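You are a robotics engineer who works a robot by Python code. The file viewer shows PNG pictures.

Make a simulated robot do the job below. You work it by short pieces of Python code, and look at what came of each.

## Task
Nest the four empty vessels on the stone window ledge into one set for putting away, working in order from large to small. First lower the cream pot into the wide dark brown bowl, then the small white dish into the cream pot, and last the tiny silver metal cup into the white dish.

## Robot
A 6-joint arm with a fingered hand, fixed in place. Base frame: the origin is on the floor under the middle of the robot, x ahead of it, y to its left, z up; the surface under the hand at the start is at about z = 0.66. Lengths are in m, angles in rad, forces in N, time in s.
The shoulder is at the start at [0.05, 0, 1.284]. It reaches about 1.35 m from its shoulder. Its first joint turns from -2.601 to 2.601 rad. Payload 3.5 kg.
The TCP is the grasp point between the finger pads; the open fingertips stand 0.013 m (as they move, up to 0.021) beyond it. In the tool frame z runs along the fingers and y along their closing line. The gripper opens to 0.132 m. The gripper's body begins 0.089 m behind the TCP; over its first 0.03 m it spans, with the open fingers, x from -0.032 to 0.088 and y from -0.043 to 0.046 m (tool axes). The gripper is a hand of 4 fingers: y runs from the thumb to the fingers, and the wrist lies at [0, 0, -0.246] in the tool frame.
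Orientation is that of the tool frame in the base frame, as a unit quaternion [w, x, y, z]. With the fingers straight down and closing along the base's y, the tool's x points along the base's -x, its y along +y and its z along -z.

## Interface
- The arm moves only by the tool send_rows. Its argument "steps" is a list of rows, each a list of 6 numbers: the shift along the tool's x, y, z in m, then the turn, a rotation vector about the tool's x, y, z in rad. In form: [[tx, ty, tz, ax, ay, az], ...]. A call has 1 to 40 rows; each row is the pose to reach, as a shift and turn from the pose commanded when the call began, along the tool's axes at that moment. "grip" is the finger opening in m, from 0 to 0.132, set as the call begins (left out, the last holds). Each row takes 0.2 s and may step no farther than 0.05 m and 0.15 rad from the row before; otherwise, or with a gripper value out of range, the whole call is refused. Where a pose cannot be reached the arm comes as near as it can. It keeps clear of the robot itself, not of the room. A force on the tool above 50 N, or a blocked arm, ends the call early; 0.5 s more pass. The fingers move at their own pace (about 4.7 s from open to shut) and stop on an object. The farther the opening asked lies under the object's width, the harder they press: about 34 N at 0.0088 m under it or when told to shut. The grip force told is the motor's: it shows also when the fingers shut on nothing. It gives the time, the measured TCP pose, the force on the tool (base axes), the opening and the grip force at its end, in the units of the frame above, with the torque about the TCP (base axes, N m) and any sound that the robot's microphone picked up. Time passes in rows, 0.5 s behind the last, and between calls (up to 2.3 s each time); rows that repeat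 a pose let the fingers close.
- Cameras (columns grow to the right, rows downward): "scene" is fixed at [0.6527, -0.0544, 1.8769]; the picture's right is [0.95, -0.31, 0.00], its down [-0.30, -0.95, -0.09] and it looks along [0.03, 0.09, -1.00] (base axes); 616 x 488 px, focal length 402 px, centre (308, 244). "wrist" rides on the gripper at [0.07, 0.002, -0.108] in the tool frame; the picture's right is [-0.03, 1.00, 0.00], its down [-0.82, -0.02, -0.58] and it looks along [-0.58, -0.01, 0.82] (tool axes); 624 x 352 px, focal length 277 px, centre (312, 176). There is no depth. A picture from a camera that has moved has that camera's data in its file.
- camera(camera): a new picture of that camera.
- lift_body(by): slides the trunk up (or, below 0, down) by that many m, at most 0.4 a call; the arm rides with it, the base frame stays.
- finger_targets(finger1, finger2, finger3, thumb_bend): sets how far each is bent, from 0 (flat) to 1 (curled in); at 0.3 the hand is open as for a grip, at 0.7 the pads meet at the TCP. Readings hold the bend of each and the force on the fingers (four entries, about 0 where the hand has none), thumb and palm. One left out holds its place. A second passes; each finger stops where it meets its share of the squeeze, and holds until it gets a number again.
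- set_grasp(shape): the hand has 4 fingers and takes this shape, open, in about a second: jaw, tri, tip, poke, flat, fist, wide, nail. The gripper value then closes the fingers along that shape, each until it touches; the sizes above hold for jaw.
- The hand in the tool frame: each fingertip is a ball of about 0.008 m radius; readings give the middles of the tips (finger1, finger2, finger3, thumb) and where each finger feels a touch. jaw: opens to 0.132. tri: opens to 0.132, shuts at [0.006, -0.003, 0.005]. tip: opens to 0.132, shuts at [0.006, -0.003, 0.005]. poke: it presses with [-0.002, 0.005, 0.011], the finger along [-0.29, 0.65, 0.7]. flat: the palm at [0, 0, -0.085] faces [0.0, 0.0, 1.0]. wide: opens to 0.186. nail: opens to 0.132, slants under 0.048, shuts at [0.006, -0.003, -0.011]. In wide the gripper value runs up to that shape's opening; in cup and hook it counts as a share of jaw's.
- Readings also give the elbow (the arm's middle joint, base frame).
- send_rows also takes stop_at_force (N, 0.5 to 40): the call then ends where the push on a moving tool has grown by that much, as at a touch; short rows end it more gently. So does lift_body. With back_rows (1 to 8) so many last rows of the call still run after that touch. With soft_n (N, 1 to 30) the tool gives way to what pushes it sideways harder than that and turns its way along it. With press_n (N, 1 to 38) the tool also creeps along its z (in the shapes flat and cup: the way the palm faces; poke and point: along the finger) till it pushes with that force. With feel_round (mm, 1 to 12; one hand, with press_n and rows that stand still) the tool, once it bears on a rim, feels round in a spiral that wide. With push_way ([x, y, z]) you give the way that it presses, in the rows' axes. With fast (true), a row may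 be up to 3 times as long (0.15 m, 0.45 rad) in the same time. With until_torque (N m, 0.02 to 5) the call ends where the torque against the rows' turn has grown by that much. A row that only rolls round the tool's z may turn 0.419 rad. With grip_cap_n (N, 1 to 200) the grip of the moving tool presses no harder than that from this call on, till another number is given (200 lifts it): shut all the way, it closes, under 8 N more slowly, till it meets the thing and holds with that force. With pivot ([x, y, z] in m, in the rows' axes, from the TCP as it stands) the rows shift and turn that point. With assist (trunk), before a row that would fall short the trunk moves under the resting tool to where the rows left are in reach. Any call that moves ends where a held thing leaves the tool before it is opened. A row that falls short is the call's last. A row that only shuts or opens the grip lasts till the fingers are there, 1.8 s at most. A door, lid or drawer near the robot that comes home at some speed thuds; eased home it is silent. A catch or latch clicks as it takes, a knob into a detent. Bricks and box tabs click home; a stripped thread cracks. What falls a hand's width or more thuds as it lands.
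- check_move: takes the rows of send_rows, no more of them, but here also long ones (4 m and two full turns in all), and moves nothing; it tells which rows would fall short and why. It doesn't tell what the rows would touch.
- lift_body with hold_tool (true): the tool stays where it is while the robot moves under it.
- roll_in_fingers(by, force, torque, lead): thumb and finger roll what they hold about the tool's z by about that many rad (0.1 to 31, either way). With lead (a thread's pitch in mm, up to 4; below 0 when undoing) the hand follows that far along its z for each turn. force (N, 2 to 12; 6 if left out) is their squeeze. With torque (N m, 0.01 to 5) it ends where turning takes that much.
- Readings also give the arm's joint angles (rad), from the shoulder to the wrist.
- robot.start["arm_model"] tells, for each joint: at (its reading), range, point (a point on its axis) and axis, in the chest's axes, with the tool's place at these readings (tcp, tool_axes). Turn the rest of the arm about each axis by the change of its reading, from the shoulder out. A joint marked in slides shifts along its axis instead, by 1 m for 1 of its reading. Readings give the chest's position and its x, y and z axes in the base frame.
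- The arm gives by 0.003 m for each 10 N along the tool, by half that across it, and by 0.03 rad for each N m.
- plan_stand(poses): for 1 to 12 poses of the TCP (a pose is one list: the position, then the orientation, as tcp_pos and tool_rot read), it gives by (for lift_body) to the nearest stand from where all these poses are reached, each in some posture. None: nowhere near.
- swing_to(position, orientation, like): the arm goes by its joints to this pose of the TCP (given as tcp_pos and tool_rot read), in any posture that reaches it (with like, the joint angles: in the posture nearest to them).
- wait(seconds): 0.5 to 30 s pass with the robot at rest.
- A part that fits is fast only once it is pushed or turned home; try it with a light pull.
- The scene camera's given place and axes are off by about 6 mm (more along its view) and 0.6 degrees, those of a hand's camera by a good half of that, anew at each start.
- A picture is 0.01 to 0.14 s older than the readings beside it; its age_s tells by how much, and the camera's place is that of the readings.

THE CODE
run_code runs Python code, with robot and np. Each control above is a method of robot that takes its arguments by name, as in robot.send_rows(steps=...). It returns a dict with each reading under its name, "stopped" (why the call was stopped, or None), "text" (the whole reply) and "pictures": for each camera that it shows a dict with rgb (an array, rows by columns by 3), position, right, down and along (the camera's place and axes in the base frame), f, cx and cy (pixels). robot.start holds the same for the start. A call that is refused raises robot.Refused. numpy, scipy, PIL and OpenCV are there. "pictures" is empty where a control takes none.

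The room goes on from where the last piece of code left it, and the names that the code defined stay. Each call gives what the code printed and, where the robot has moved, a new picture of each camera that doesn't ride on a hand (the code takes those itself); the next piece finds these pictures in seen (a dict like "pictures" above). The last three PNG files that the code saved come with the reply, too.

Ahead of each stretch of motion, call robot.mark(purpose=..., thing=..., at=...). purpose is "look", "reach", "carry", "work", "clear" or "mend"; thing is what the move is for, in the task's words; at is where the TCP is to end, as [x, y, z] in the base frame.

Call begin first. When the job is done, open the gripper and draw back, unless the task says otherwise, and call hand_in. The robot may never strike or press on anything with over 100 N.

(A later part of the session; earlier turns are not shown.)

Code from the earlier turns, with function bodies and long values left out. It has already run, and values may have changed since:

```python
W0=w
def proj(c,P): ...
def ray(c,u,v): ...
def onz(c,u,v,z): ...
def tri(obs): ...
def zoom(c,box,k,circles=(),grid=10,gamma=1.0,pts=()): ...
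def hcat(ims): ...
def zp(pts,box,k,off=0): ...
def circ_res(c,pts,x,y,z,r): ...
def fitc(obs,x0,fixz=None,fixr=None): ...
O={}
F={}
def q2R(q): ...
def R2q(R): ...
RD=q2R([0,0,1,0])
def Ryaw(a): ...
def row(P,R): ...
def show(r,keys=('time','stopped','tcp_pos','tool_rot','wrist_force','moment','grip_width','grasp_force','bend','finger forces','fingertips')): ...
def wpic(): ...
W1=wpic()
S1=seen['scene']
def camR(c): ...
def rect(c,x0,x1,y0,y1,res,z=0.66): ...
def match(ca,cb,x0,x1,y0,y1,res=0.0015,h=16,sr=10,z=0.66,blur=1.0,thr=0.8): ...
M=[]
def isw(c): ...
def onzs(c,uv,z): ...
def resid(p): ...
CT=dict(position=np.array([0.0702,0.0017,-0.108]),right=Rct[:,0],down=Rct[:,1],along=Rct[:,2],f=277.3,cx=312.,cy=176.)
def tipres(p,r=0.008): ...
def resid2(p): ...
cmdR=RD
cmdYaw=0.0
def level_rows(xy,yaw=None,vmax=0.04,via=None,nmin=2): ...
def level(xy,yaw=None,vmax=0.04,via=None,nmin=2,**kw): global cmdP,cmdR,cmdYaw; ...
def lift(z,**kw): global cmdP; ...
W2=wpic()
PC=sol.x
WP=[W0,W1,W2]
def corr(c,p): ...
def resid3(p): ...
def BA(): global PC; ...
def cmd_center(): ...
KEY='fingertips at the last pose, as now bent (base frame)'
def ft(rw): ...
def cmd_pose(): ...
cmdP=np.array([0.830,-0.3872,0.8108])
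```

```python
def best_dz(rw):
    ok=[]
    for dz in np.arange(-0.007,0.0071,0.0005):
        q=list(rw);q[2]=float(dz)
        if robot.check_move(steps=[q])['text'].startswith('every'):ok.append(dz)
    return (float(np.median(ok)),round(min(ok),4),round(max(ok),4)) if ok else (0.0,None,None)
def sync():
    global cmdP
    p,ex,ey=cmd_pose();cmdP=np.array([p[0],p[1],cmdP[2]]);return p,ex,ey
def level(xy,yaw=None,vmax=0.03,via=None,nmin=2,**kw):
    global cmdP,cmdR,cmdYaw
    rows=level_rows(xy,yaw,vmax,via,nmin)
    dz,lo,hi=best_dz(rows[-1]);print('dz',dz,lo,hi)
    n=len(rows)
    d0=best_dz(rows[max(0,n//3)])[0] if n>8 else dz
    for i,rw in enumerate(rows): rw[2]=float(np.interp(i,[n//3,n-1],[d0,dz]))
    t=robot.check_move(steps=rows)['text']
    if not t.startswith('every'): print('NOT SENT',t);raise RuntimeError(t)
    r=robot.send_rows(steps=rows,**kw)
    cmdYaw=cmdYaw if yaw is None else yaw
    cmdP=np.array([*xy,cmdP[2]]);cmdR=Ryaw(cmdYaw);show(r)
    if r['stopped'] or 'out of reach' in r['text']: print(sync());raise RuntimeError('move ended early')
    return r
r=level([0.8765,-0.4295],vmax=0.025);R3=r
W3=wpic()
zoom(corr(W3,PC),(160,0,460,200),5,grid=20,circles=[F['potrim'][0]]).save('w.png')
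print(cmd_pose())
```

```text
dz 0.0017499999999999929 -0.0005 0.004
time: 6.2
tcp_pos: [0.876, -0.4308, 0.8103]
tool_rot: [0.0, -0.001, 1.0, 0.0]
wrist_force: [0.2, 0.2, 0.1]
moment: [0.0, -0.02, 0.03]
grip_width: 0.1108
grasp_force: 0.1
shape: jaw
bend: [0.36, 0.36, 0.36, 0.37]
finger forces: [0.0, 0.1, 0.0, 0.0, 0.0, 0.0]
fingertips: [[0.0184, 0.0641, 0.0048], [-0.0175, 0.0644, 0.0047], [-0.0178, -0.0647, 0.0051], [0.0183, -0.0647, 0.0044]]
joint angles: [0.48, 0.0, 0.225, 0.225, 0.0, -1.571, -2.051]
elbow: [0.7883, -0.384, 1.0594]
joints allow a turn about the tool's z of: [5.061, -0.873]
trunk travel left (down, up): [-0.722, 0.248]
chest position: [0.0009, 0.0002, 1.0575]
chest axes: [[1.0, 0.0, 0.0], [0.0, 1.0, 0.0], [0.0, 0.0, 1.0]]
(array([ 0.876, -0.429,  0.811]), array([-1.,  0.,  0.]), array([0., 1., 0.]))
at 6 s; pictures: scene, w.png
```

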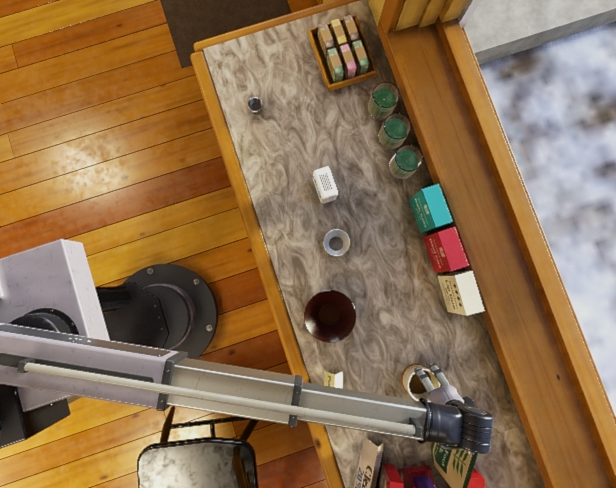

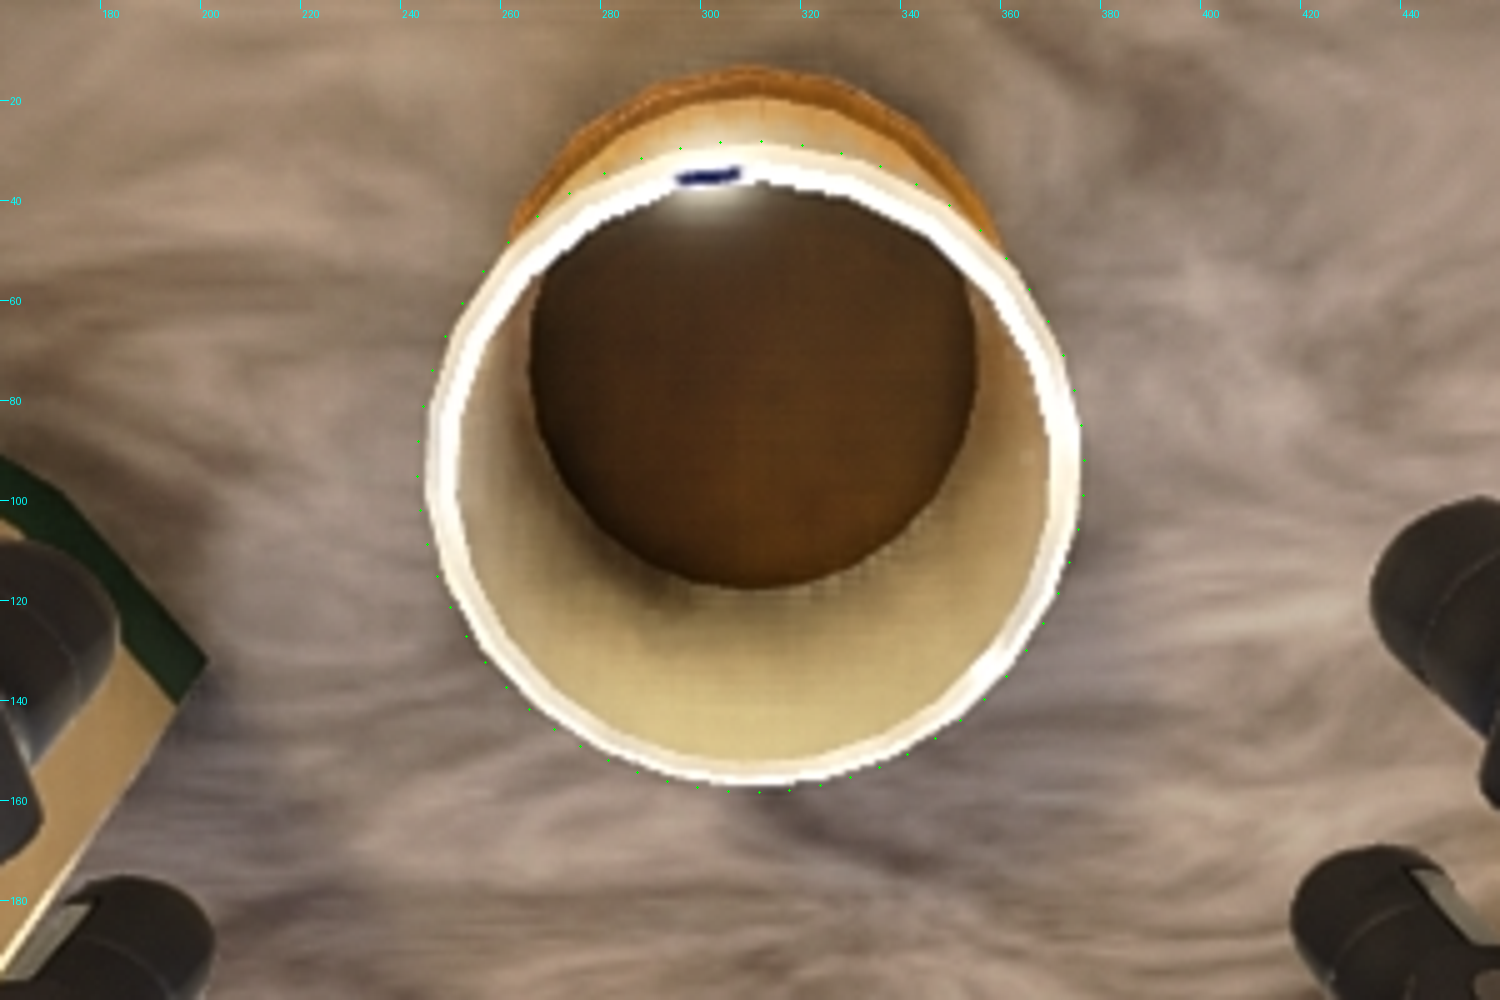

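```python
r=lift(0.716)
r=robot.send_rows(steps=[[0]*6],grip=0.07,grip_cap_n=14);show(r);R4=r
W4=wpic()
zoom(corr(W4,PC),(0,0,624,352),2,grid=50,circles=[F['potrim'][0]]).save('w.png')
```

```text
time: 7.9
tcp_pos: [0.8762, -0.4297, 0.7162]
tool_rot: [0.0, -0.001, 1.0, 0.0]
wrist_force: [-0.5, -0.6, 0.2]
moment: [-0.03, 0.03, 0.02]
grip_width: 0.1108
grasp_force: 0.0
shape: jaw
bend: [0.36, 0.36, 0.36, 0.37]
finger forces: [0.1, 0.1, 0.1, 0.0, 0.1, 0.0]
fingertips: [[0.0184, 0.0641, 0.0048], [-0.0175, 0.0644, 0.0047], [-0.0178, -0.0647, 0.0051], [0.0183, -0.0647, 0.0044]]
joint angles: [0.48, 0.0, 0.225, 0.225, 0.0, -1.571, -2.051]
elbow: [0.7873, -0.3874, 0.9615]
trunk travel left (down, up): [-0.627, 0.343]
chest position: [0.0012, 0.0002, 0.963]
chest axes: [[1.0, 0.0, -0.0001], [0.0, 1.0, 0.0], [0.0001, 0.0, 1.0]]
time: 9.3
tcp_pos: [0.8762, -0.4297, 0.7162]
tool_rot: [0.0, -0.001, 1.0, 0.0]
wrist_force: [-0.8, -0.4, -0.4]
mean force: [-0.09, 0.11, 0.0]
moment: [-0.02, 0.02, 0.01]
grip_width: 0.0709
grasp_force: 0.0
shape: jaw
bend: [0.5, 0.5, 0.49, 0.48]
finger forces: [0.1, 0.0, 0.0, 0.0, 0.0, 0.0]
fingertips: [[0.0181, 0.0419, 0.0042], [-0.0184, 0.0417, 0.0049], [-0.0176, -0.0418, 0.0049], [0.0174, -0.045, 0.0053]]
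joint angles: [0.48, 0.0, 0.225, 0.225, 0.0, -1.571, -2.051]
elbow: [0.7873, -0.3874, 0.9615]
joints allow a turn about the tool's z of: [5.061, -0.873]
trunk travel left (down, up): [-0.627, 0.343]
chest position: [0.0012, 0.0002, 0.9629]
chest axes: [[1.0, 0.0, 0.0], [0.0, 1.0, 0.0], [0.0, 0.0, 1.0]]
at 9 s; pictures: scene, w.png
```

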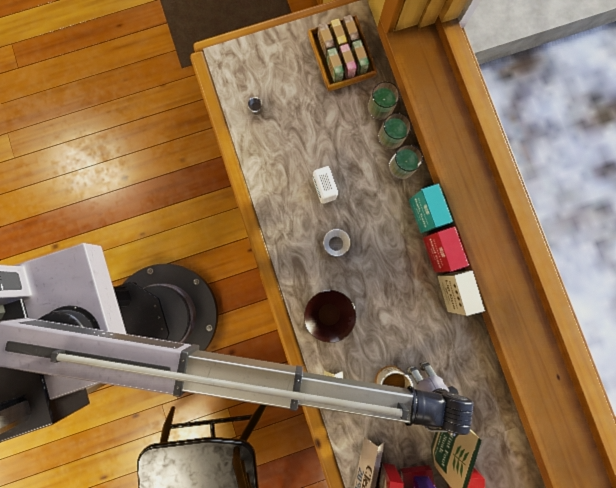

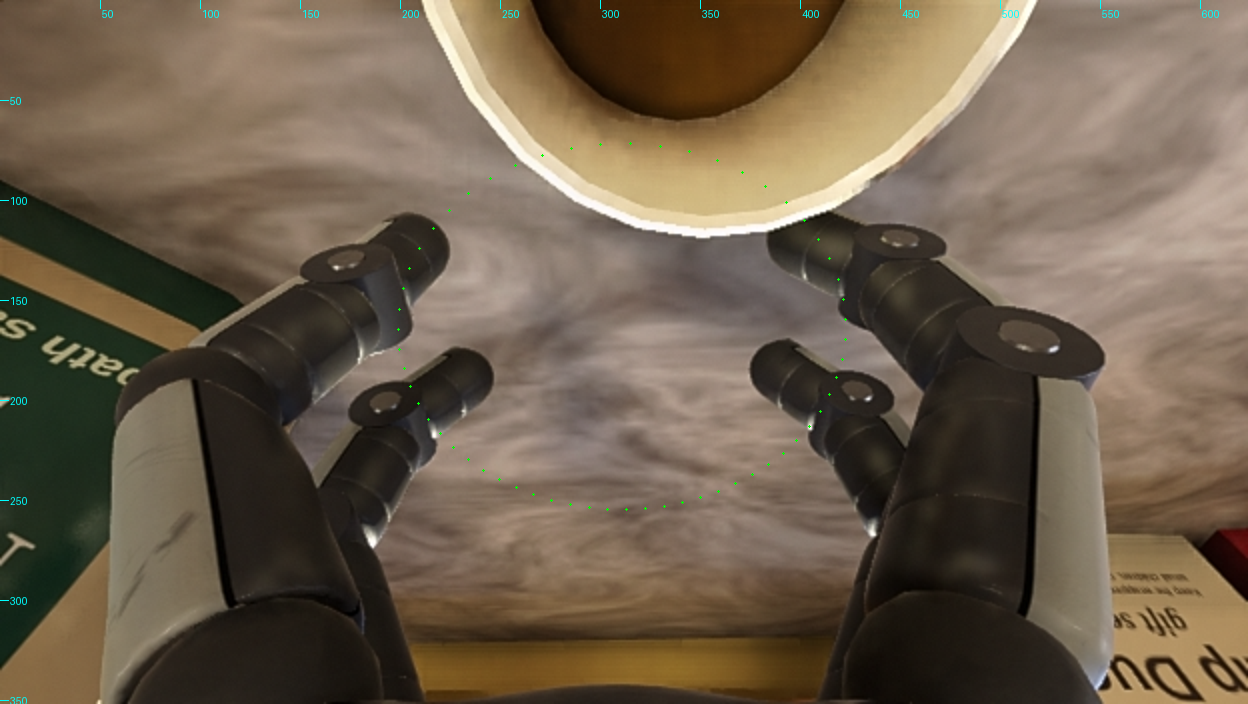

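```python
S4=seen['scene'];W4b=wpic()
zoom(W4b,(195,0,535,135),5,grid=20).save('a.png')
hcat([zoom(S4,(365,350,465,430),9),zoom(S1,(365,350,465,430),9)]).save('b.png')
zoom(W4b,(0,0,624,352),3,grid=20,gamma=.6).save('c.png')
```

```text
at 9 s; pictures: a.png, b.png, c.png
```

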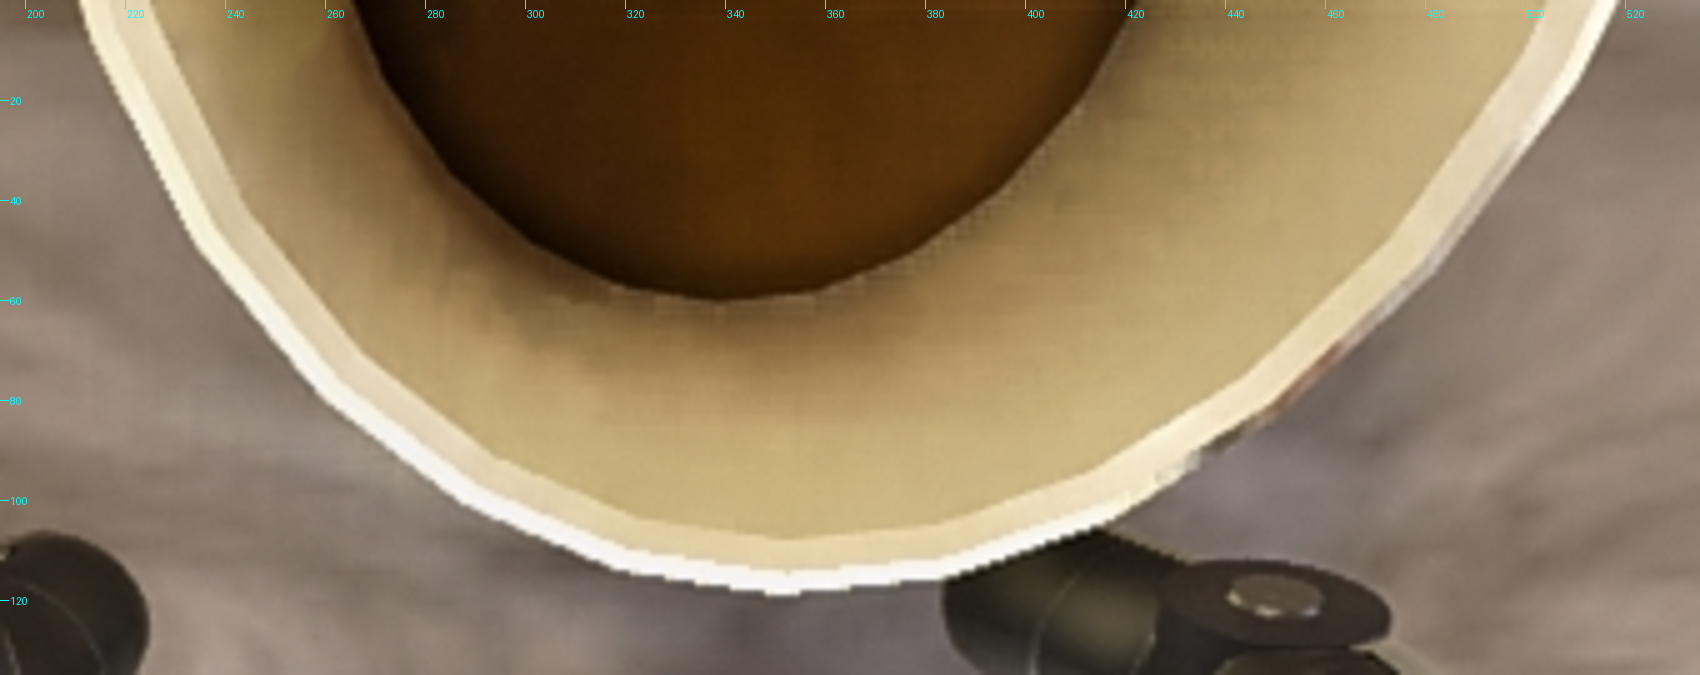

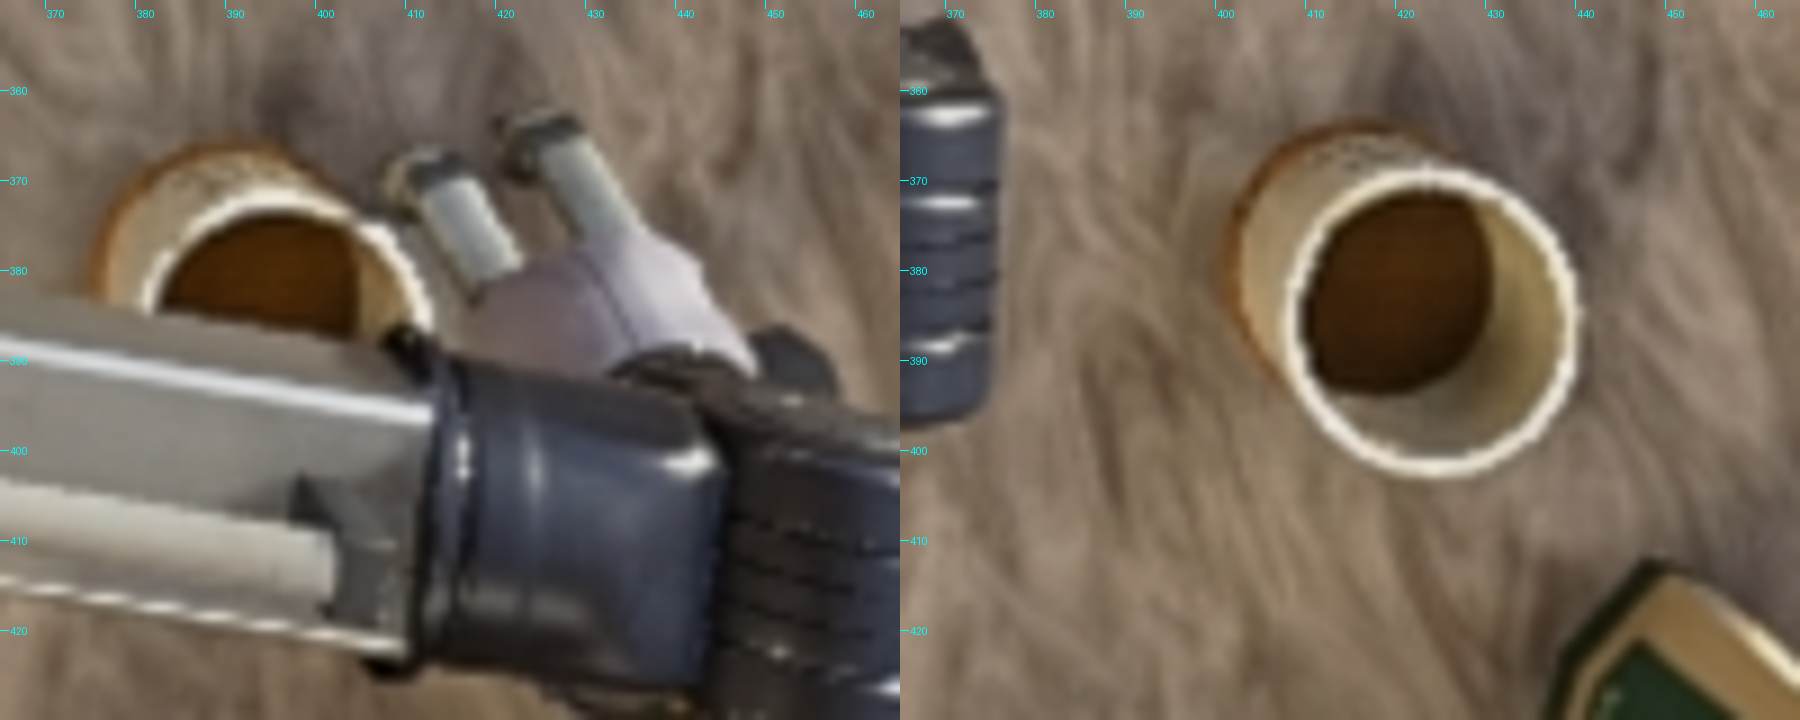

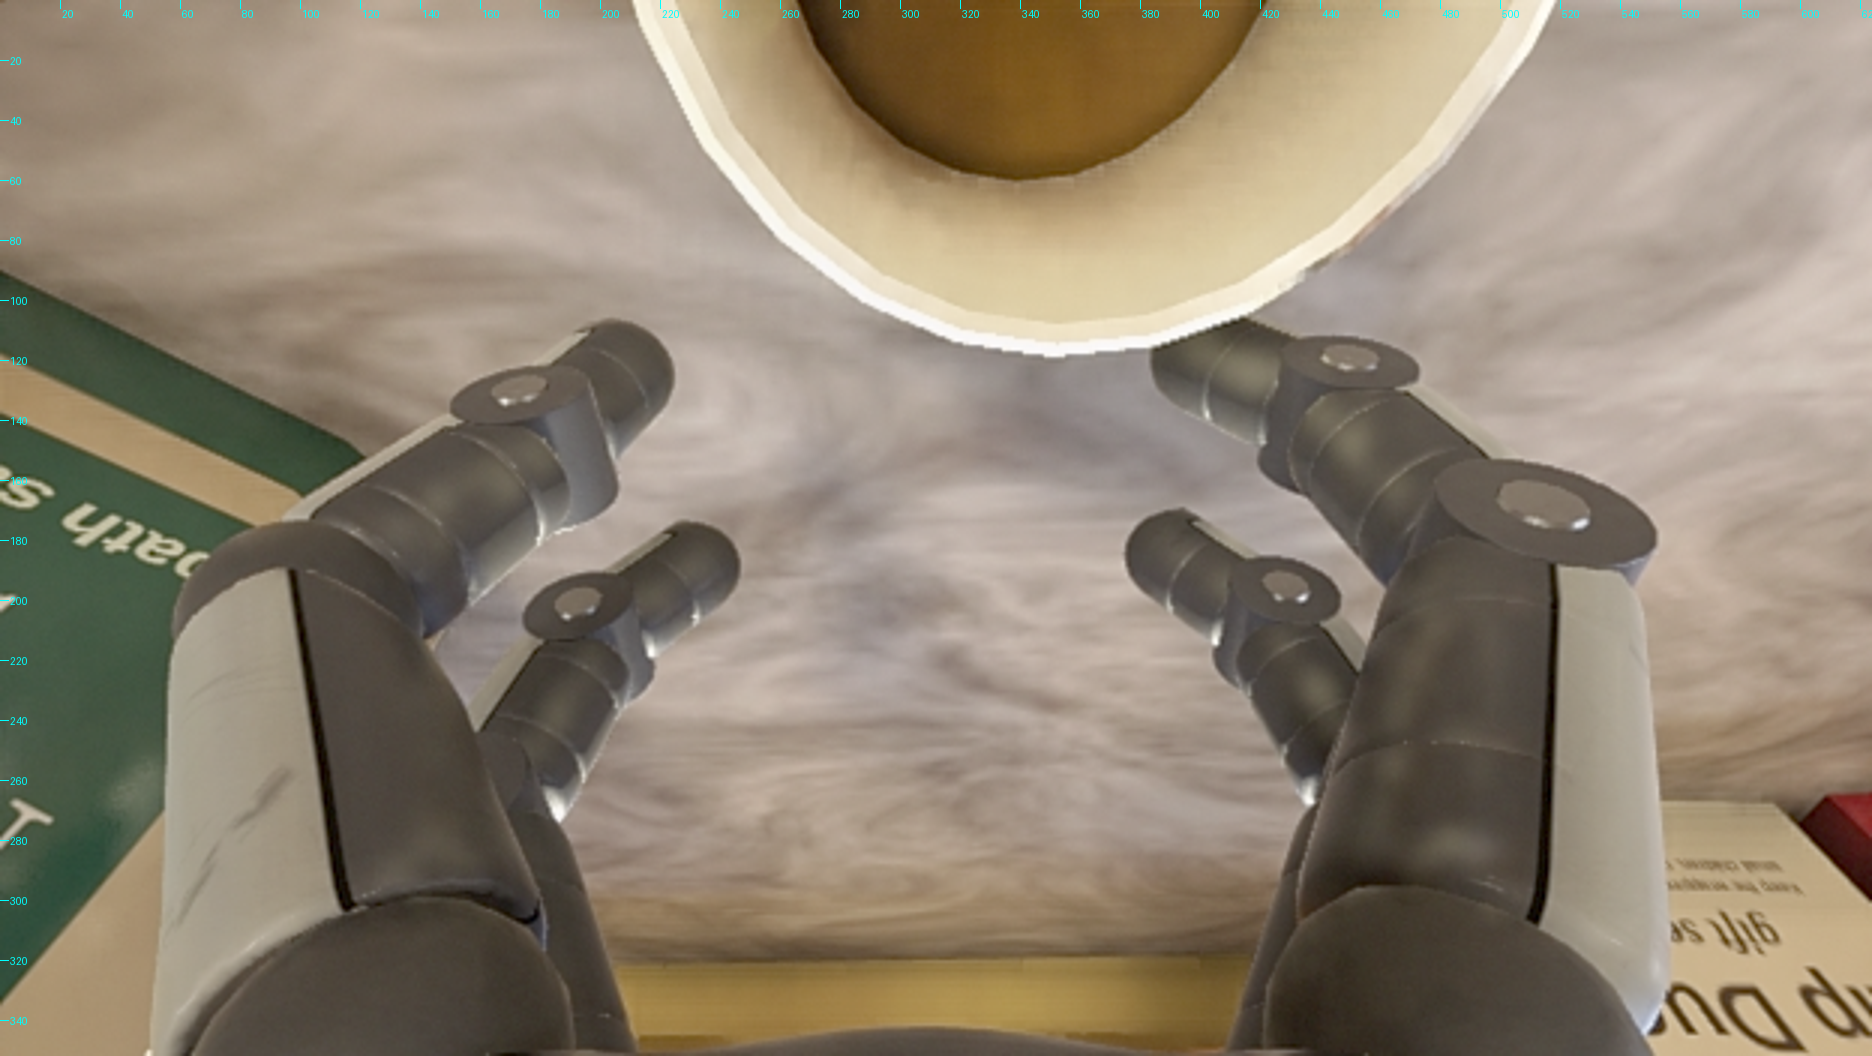

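```python
for c in (W3,W4b):
    c['id']=len(WP);WP.append(c)
for a,b,bl in ((W0,W3,1.2),(W2,W3,1.0),(W3,W4b,1.0),(W1,W3,1.0),(W0,W4b,1.2)):
    m=match(a,b,0.70,1.10,-0.7,-0.1,blur=bl,res=0.0012,z=0.661);print(len(m));M.append((a,b,m))
BA()
O['potrim'].append((W3,zp([(424,470),(450,335),(520,235),(620,172),(755,144),(890,175),(990,245),(1058,350),(1082,470),(1058,590),(990,690),(880,762),(755,787),(630,764),(520,692),(452,592)],(160,0),5)))
O['potin'].append((W3,zp([(458,470),(485,345),(545,270),(620,215),(760,182),(850,196),(930,238),(1020,345),(1050,470),(1025,590),(960,680),(870,738),(755,761),(640,740),(545,680),(482,585)],(160,0),5)))
O['potfloor'].append((W3,zp([(540,290),(530,375),(550,465),(600,535),(670,575),(750,590),(840,572),(910,520),(960,445),(977,370),(965,285)],(160,0),5)))
for k,o in O.items():
    F[k]=fitc([(corr(c,PC),p) for c,p in o],F[k][0]);print(k,F[k])
o1=[(corr(W4b,PC),zp([(80,3),(135,130),(195,245),(322,402),(460,503),(615,572),(785,597),(955,577),(1120,512),(1275,410),(1435,268),(1575,90),(1620,3)],(195,0),5))]
o2=[(corr(W4b,PC),zp([(148,3),(243,200),(360,352),(497,457),(635,517),(787,540),(940,523),(1095,468),(1245,373),(1390,240),(1520,60)],(195,0),5))]
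o3=[(corr(W4b,PC),zp([(352,3),(385,82),(450,175),(535,245),(625,287),(722,301),(820,289),(915,250),(1005,187),(1085,97),(1132,3)],(195,0),5))]
o4=[(corr(S4,PC),zp([(142,300),(165,240),(215,200),(290,185),(365,212),(415,260),(433,320)],(365,350),9))]
for o,k in ((o1,'potrim'),(o2,'potin'),(o3,'potfloor'),(o4,'potrim')):
    print(k,fitc(o,[0.80,-0.415,*F[k][0][2:]],fixz=F[k][0][2]))
print(proj(corr(CT,PC),[[0.018,-0.0418,0.005],[0.018,-0.045,0.005],[-0.018,-0.0418,0.005],[-0.018,0.0418,0.005]]))
print(ft([0]*6))
```

```text
63
40
29
51
25
[-5.700e-03  5.500e-03  6.000e-04  7.000e-04  2.000e-04 -1.500e-03
  2.300e-03  1.070e-02  7.000e-03 -2.900e-03  2.000e-03  2.300e-03
  6.599e-01  8.300e-03] 
 [[-0.0012 -0.0003  0.0001 -0.      0.0004  0.0001]
 [ 0.0002  0.0006 -0.0013  0.0003 -0.0002  0.0005]
 [ 0.0012 -0.0005  0.0004 -0.     -0.0011  0.0007]
 [ 0.      0.0003  0.0003 -0.0004  0.0003 -0.0008]
 [-0.0005  0.0001 -0.      0.0001  0.0004 -0.0006]] 0.4709877403376331
potrim (array([ 0.877 , -0.4296,  0.7295,  0.0462]), 0.3)
potbase (array([ 0.8765, -0.4296,  0.6614,  0.0478]), 0.36)
potfloor (array([ 0.877 , -0.4297,  0.6668,  0.0398]), 0.27)
dishrim (array([0.7785, 0.0266, 0.6951, 0.0402]), 0.27)
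dishfloor (array([0.7781, 0.027 , 0.6628, 0.0218]), 0.14)
bowlrim (array([ 0.691 , -0.1685,  0.7156,  0.0743]), 0.32)
bowlfloor (array([ 0.6914, -0.168 ,  0.6635,  0.0318]), 0.35)
potin (array([ 0.8762, -0.4293,  0.7307,  0.0414]), 0.31)
potrim (array([ 0.8023, -0.4119,  0.7295,  0.046 ]), 0.6)
potin (array([ 0.8019, -0.412 ,  0.7307,  0.0416]), 0.18)
potfloor (array([ 0.8021, -0.4118,  0.6668,  0.04  ]), 0.34)
potrim (array([ 0.8032, -0.4099,  0.7295,  0.0461]), 0.18)
[[215.13890379 125.68970304]
 [208.02634411 125.86788858]
 [230.83860941 188.85716819]
 [390.99321927 185.24802347]]
[[ 0.858 -0.389  0.711]
 [ 0.894 -0.389  0.711]
 [ 0.894 -0.473  0.711]
 [ 0.858 -0.476  0.711]]
at 9 s; pictures: scene
```

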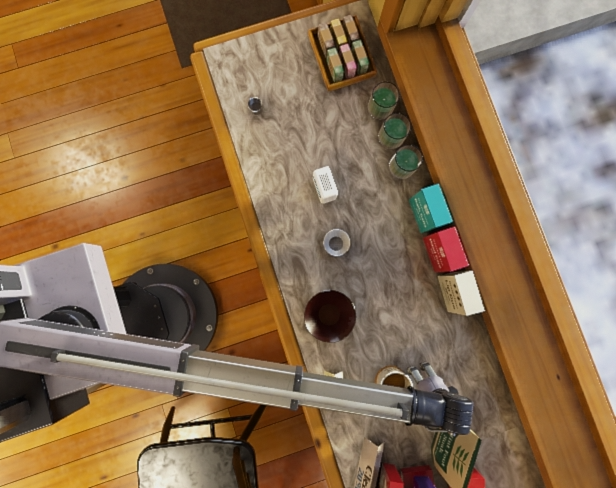

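```python
def cmd_pose():
    # commanded pose, read back from check_move (dithered, since it prints whole mm)
    ps=[]
    for d in (-0.0004,-0.0002,0,0.0002,0.0004):
        ps.append((ft([d,d,d,0,0,0]).mean(0)+ft([d,d,d,3.1415,0,0]).mean(0)+ft([d,d,d,0,3.1415,0]).mean(0)+ft([d,d,d,0,0,3.1415]).mean(0))/4)
    ex=(ft([1.5,0,0,0,0,0]).mean(0)-ft([-1.5,0,0,0,0,0]).mean(0))/3;ey=(ft([0,1.5,0,0,0,0]).mean(0)-ft([0,-1.5,0,0,0,0]).mean(0))/3
    return np.mean(ps,0).round(4),ex.round(4),ey.round(4)
print(sync())
def send_level(pts,**kw):
    global cmdP
    rows=[]
    for p in pts:
        rw=row([*p,cmdP[2]],cmdR);rw[2]=rw[3]=rw[4]=rw[5]=0.0;rows.append(rw)
    dz,lo,hi=best_dz(rows[-1]);print('dz',dz,lo,hi)
    for rw in rows:rw[2]=dz
    t=robot.check_move(steps=rows)['text']
    if not t.startswith('every'): raise RuntimeError(t)
    r=robot.send_rows(steps=rows,**kw);show(r);cmdP=np.array([*pts[-1],cmdP[2]]);return r
tgt=np.array([0.802,-0.412]);a=cmdP[:2].copy()
sm=lambda t:.5-.5*np.cos(np.pi*np.clip(t,0,1))
pts=[(a[0]+(tgt[0]-a[0])*sm((i-5)/8),a[1]+(tgt[1]-a[1])*sm(i/7)) for i in range(1,14)]
robot.mark(purpose='mend',thing='cream pot',at=[0.802,-0.412,0.716])
r=send_level(pts,grip=0.116)
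W5=wpic()
zoom(corr(W5,PC),(0,0,624,352),3,grid=50,circles=[[0.802,-0.412,0.7307,0.0415]]).save('w.png')
```

```text
(array([ 0.8756, -0.4306,  0.7156]), array([-1.e+00, -3.e-04,  1.e-04]), array([ 0.e+00,  1.e+00, -3.e-04]))
dz 0.0007499999999999933 -0.0015 0.003
time: 12.4
tcp_pos: [0.8022, -0.4119, 0.7152]
tool_rot: [0.0, -0.001, 1.0, 0.0]
wrist_force: [-0.2, -1.1, 0.3]
moment: [-0.03, -0.01, -0.01]
grip_width: 0.1148
grasp_force: 0.0
shape: jaw
bend: [0.35, 0.35, 0.35, 0.36]
finger forces: [0.0, 0.0, 0.0, 0.1, 0.1, 0.1]
fingertips: [[0.0187, 0.0668, 0.0062], [-0.0184, 0.0666, 0.0066], [-0.0185, -0.0656, 0.0061], [0.0183, -0.0659, 0.0044]]
joint angles: [0.503, 0.0, 0.188, 0.188, 0.0, -1.571, -2.073]
elbow: [0.7135, -0.3656, 0.9628]
joints allow a turn about the tool's z of: [5.061, -0.873]
trunk travel left (down, up): [-0.627, 0.343]
chest position: [0.0012, 0.0002, 0.9629]
chest axes: [[1.0, 0.0, 0.0], [0.0, 1.0, 0.0], [0.0, 0.0, 1.0]]
at 12 s; pictures: scene, w.png
```

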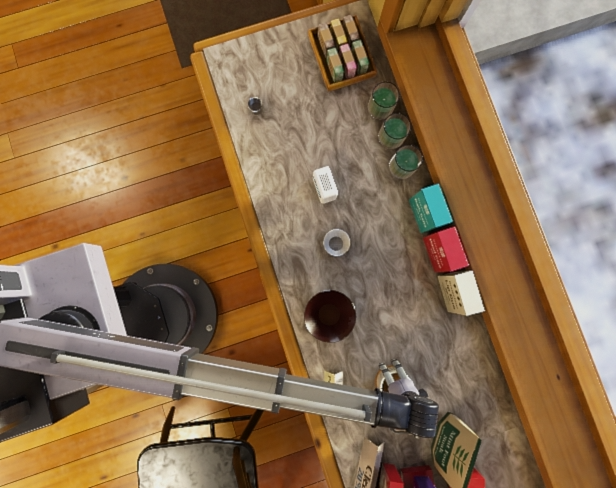

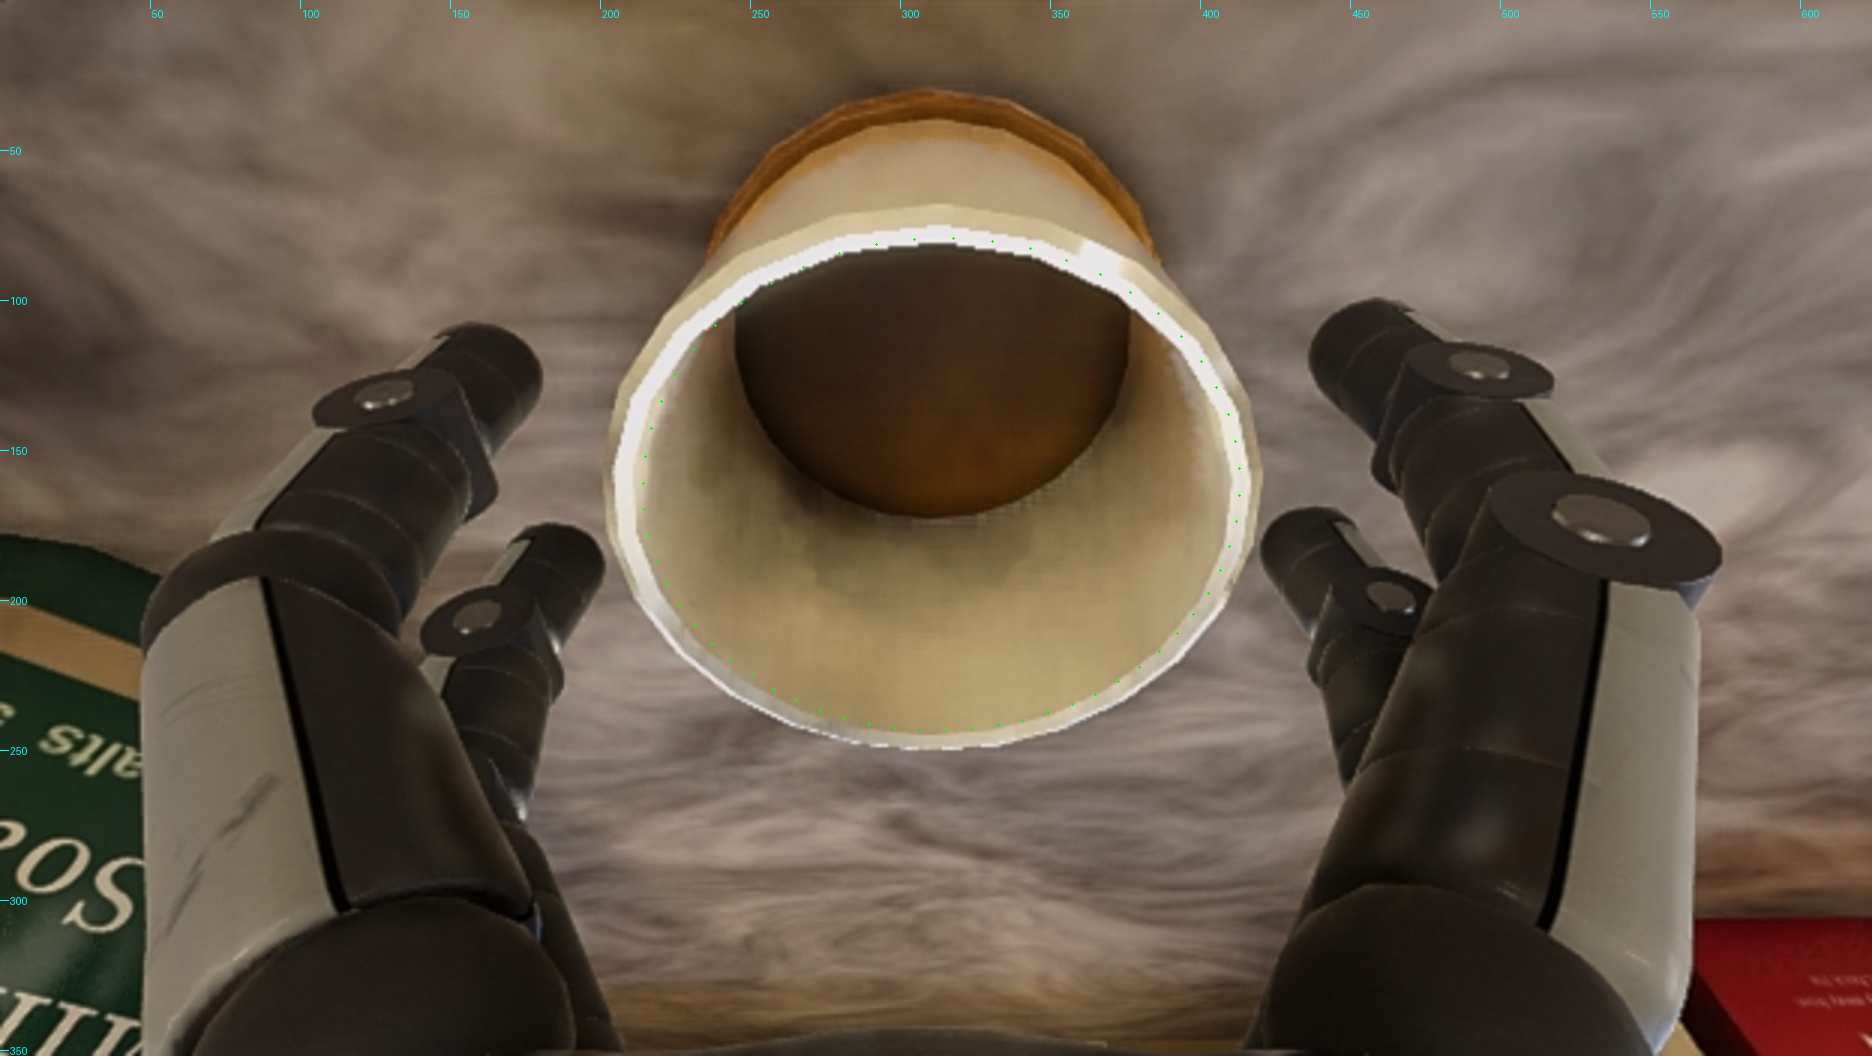

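```python
r=robot.send_rows(steps=[[0]*6],grip=0.084,grip_cap_n=14);show(r)
W6=wpic()
zoom(corr(W6,PC),(0,0,624,352),3,grid=50,circles=[[0.802,-0.412,0.7307,0.0415]]).save('w.png')
```

```text
time: 14.2
tcp_pos: [0.8024, -0.4118, 0.7153]
tool_rot: [0.0, -0.001, 1.0, 0.0]
wrist_force: [0.5, -0.8, 0.1]
mean force: [0.05, 0.19, -0.1]
moment: [0.0, 0.01, 0.02]
grip_width: 0.0856
grasp_force: 0.2
shape: jaw
bend: [0.44, 0.44, 0.44, 0.45]
finger forces: [0.0, 0.0, 0.0, 0.0, 0.0, 0.0]
fingertips: [[0.0179, 0.051, 0.0045], [-0.0168, 0.0531, 0.0056], [-0.0179, -0.0506, 0.0058], [0.0195, -0.0504, 0.007]]
joint angles: [0.501, 0.0, 0.188, 0.188, 0.0, -1.571, -2.072]
elbow: [0.7142, -0.3631, 0.9642]
joints allow a turn about the tool's z of: [5.061, -0.873]
trunk travel left (down, up): [-0.627, 0.343]
chest position: [0.0012, 0.0002, 0.9629]
chest axes: [[1.0, 0.0, 0.0], [0.0, 1.0, 0.0], [0.0, 0.0, 1.0]]
at 14 s; pictures: scene, w.png
```

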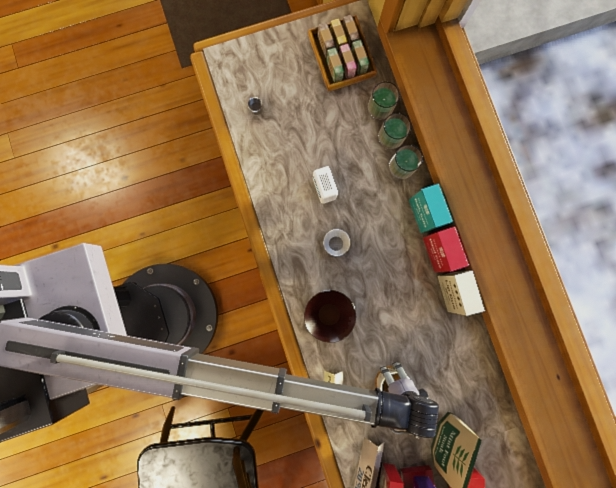

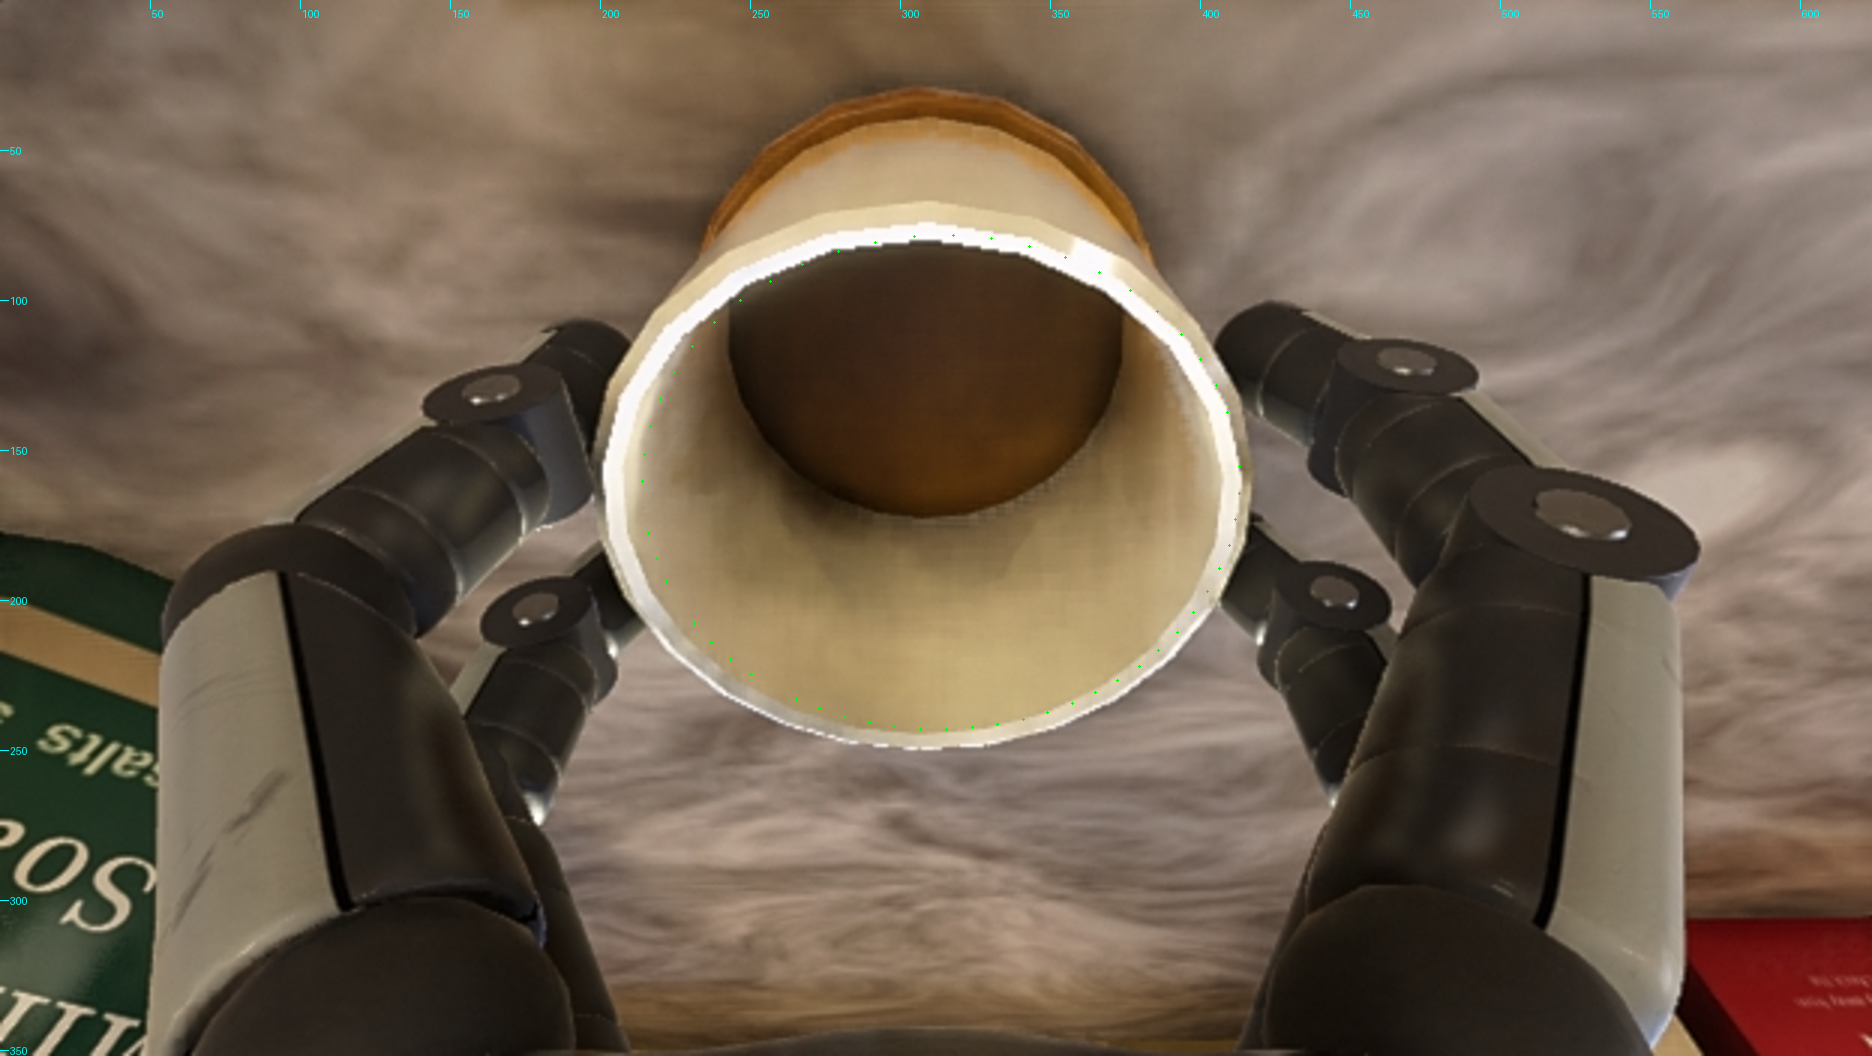

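```python
r=robot.send_rows(steps=[[0]*6,[0]*6],grip=0.0808);show(r)
W6=wpic()
zoom(corr(W6,PC),(0,0,624,352),3,grid=50,circles=[[0.802,-0.412,0.7307,0.0415]]).save('w.png')
```

```text
time: 15.7
tcp_pos: [0.8025, -0.4118, 0.7153]
tool_rot: [0.0, -0.001, 1.0, 0.0]
wrist_force: [0.5, 0.3, 0.1]
mean force: [0.2, -0.39, -0.07]
moment: [-0.02, -0.01, -0.02]
grip_width: 0.0809
grasp_force: 0.8
shape: jaw
bend: [0.45, 0.46, 0.46, 0.46]
finger forces: [2.0, 0.5, 1.9, 0.0, 1.1, 0.1]
fingertips: [[0.0184, 0.0488, 0.0049], [-0.0183, 0.0479, 0.0067], [-0.0177, -0.0483, 0.0057], [0.0185, -0.0485, 0.0051]]
touch: [[0.0165, 0.0421, 0.005], [-0.0165, 0.0415, 0.0053], [-0.0152, -0.0429, 0.005], [0.0153, -0.0419, 0.0048]]
joint angles: [0.501, 0.0, 0.188, 0.188, 0.0, -1.571, -2.072]
elbow: [0.7142, -0.3631, 0.9642]
joints allow a turn about the tool's z of: [5.061, -0.873]
trunk travel left (down, up): [-0.627, 0.343]
chest position: [0.0012, 0.0002, 0.9629]
chest axes: [[1.0, 0.0, 0.0], [0.0, 1.0, 0.0], [0.0, 0.0, 1.0]]
at 16 s; pictures: scene, w.png
```

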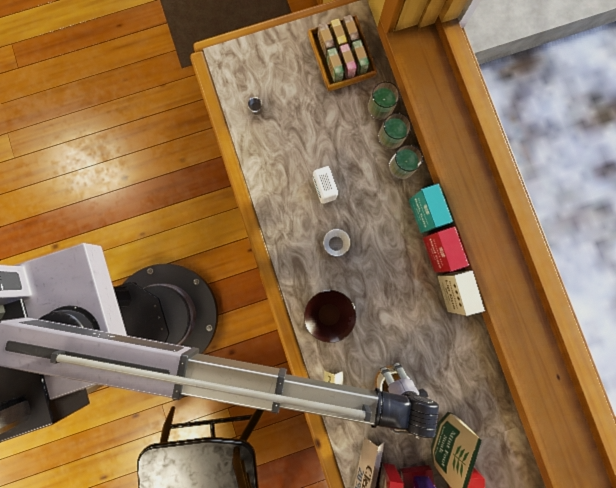

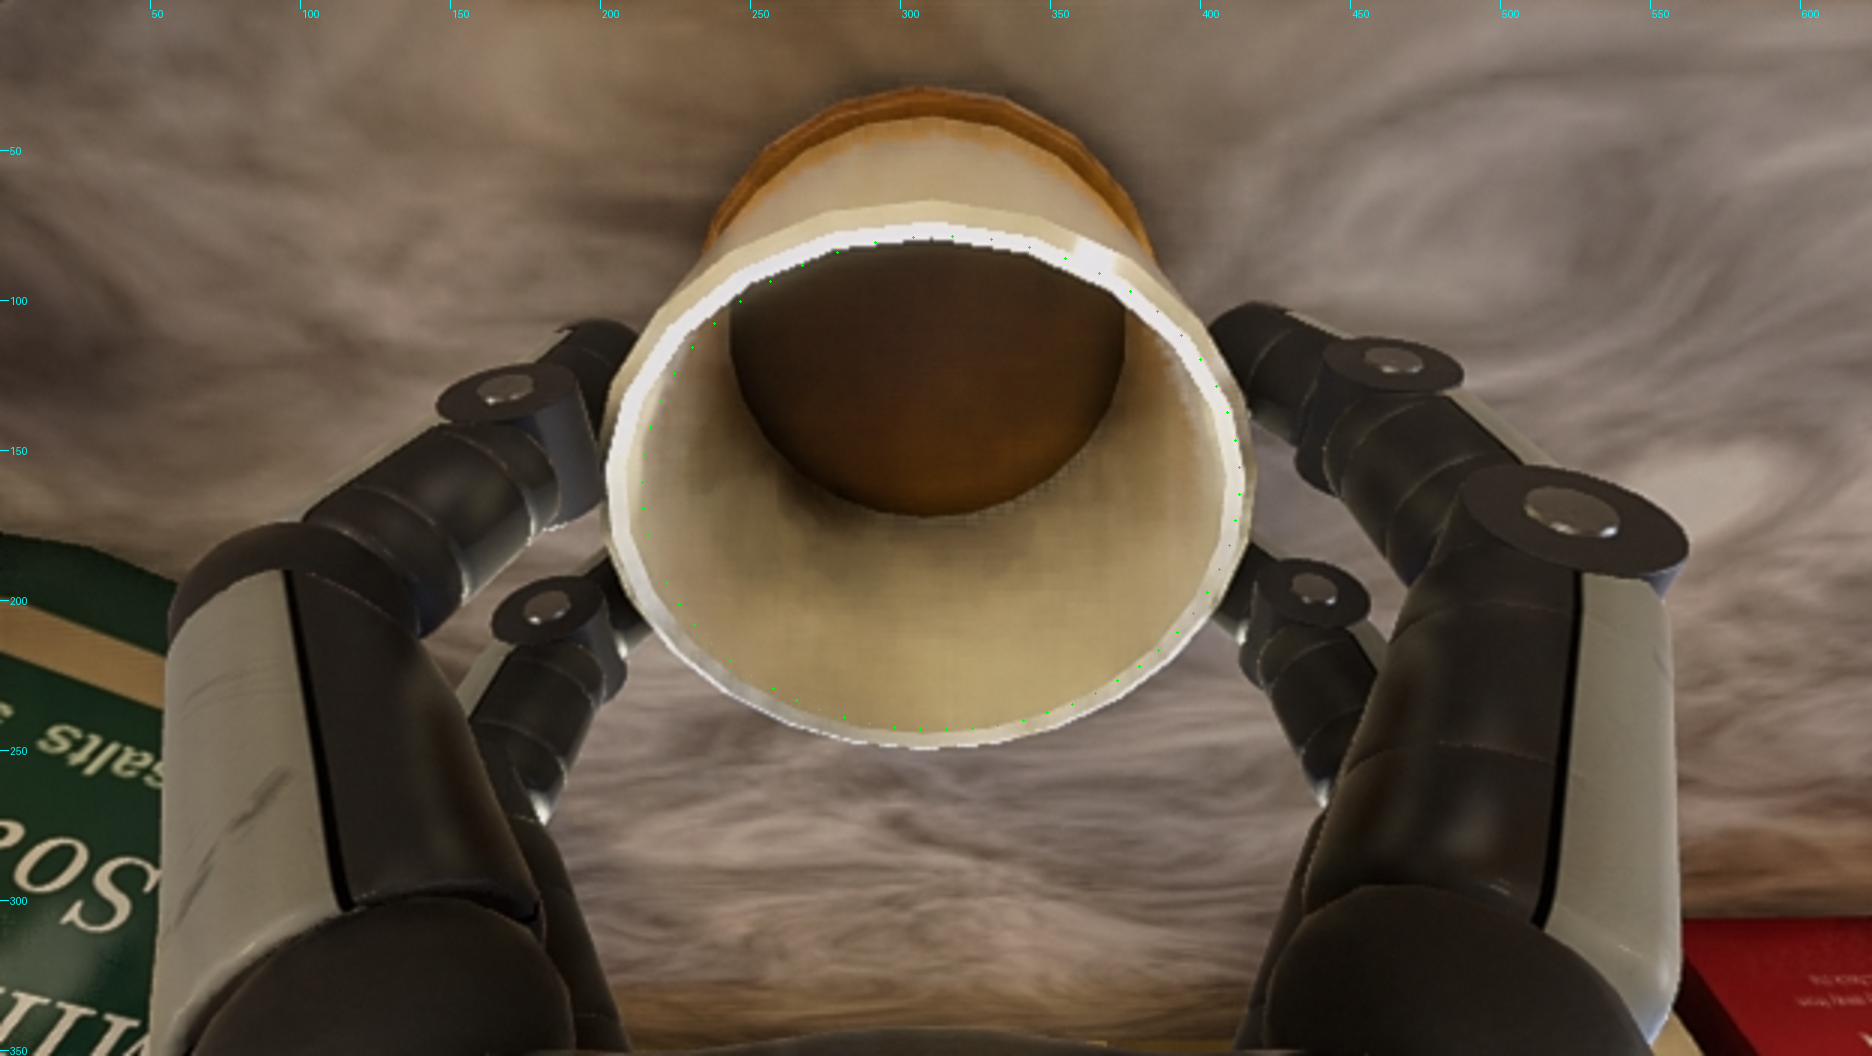

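```python
r=robot.send_rows(steps=[[0]*6,[0]*6],grip=0.0776,grip_cap_n=4);show(r)
W6=wpic()
zoom(corr(W6,PC),(0,0,624,352),3,grid=50,circles=[[0.802,-0.412,0.7307,0.0415]]).save('w.png')
```

```text
time: 16.6
tcp_pos: [0.8025, -0.4117, 0.7152]
tool_rot: [0.0, -0.001, 1.0, 0.0]
wrist_force: [0.2, 0.6, -0.3]
mean force: [0.07, 0.16, -0.06]
moment: [0.02, -0.01, -0.01]
grip_width: 0.0806
grasp_force: 3.4
shape: jaw
bend: [0.46, 0.46, 0.46, 0.46]
finger forces: [2.8, 1.4, 2.6, 0.1, 2.0, 0.0]
fingertips: [[0.0174, 0.0468, 0.0061], [-0.0176, 0.0464, 0.0067], [-0.0177, -0.0485, 0.0053], [0.0185, -0.0485, 0.0051]]
touch: [[0.0173, 0.0412, 0.0042], [-0.0156, 0.0408, 0.005], [-0.0139, -0.0423, 0.0047], [0.016, -0.0421, 0.0051]]
joint angles: [0.501, 0.0, 0.188, 0.188, 0.0, -1.571, -2.072]
elbow: [0.7142, -0.3631, 0.9642]
joints allow a turn about the tool's z of: [5.061, -0.873]
trunk travel left (down, up): [-0.627, 0.343]
chest position: [0.0012, 0.0002, 0.9629]
chest axes: [[1.0, 0.0, 0.0], [0.0, 1.0, 0.0], [0.0, 0.0, 1.0]]
at 17 s; pictures: scene, w.png
```

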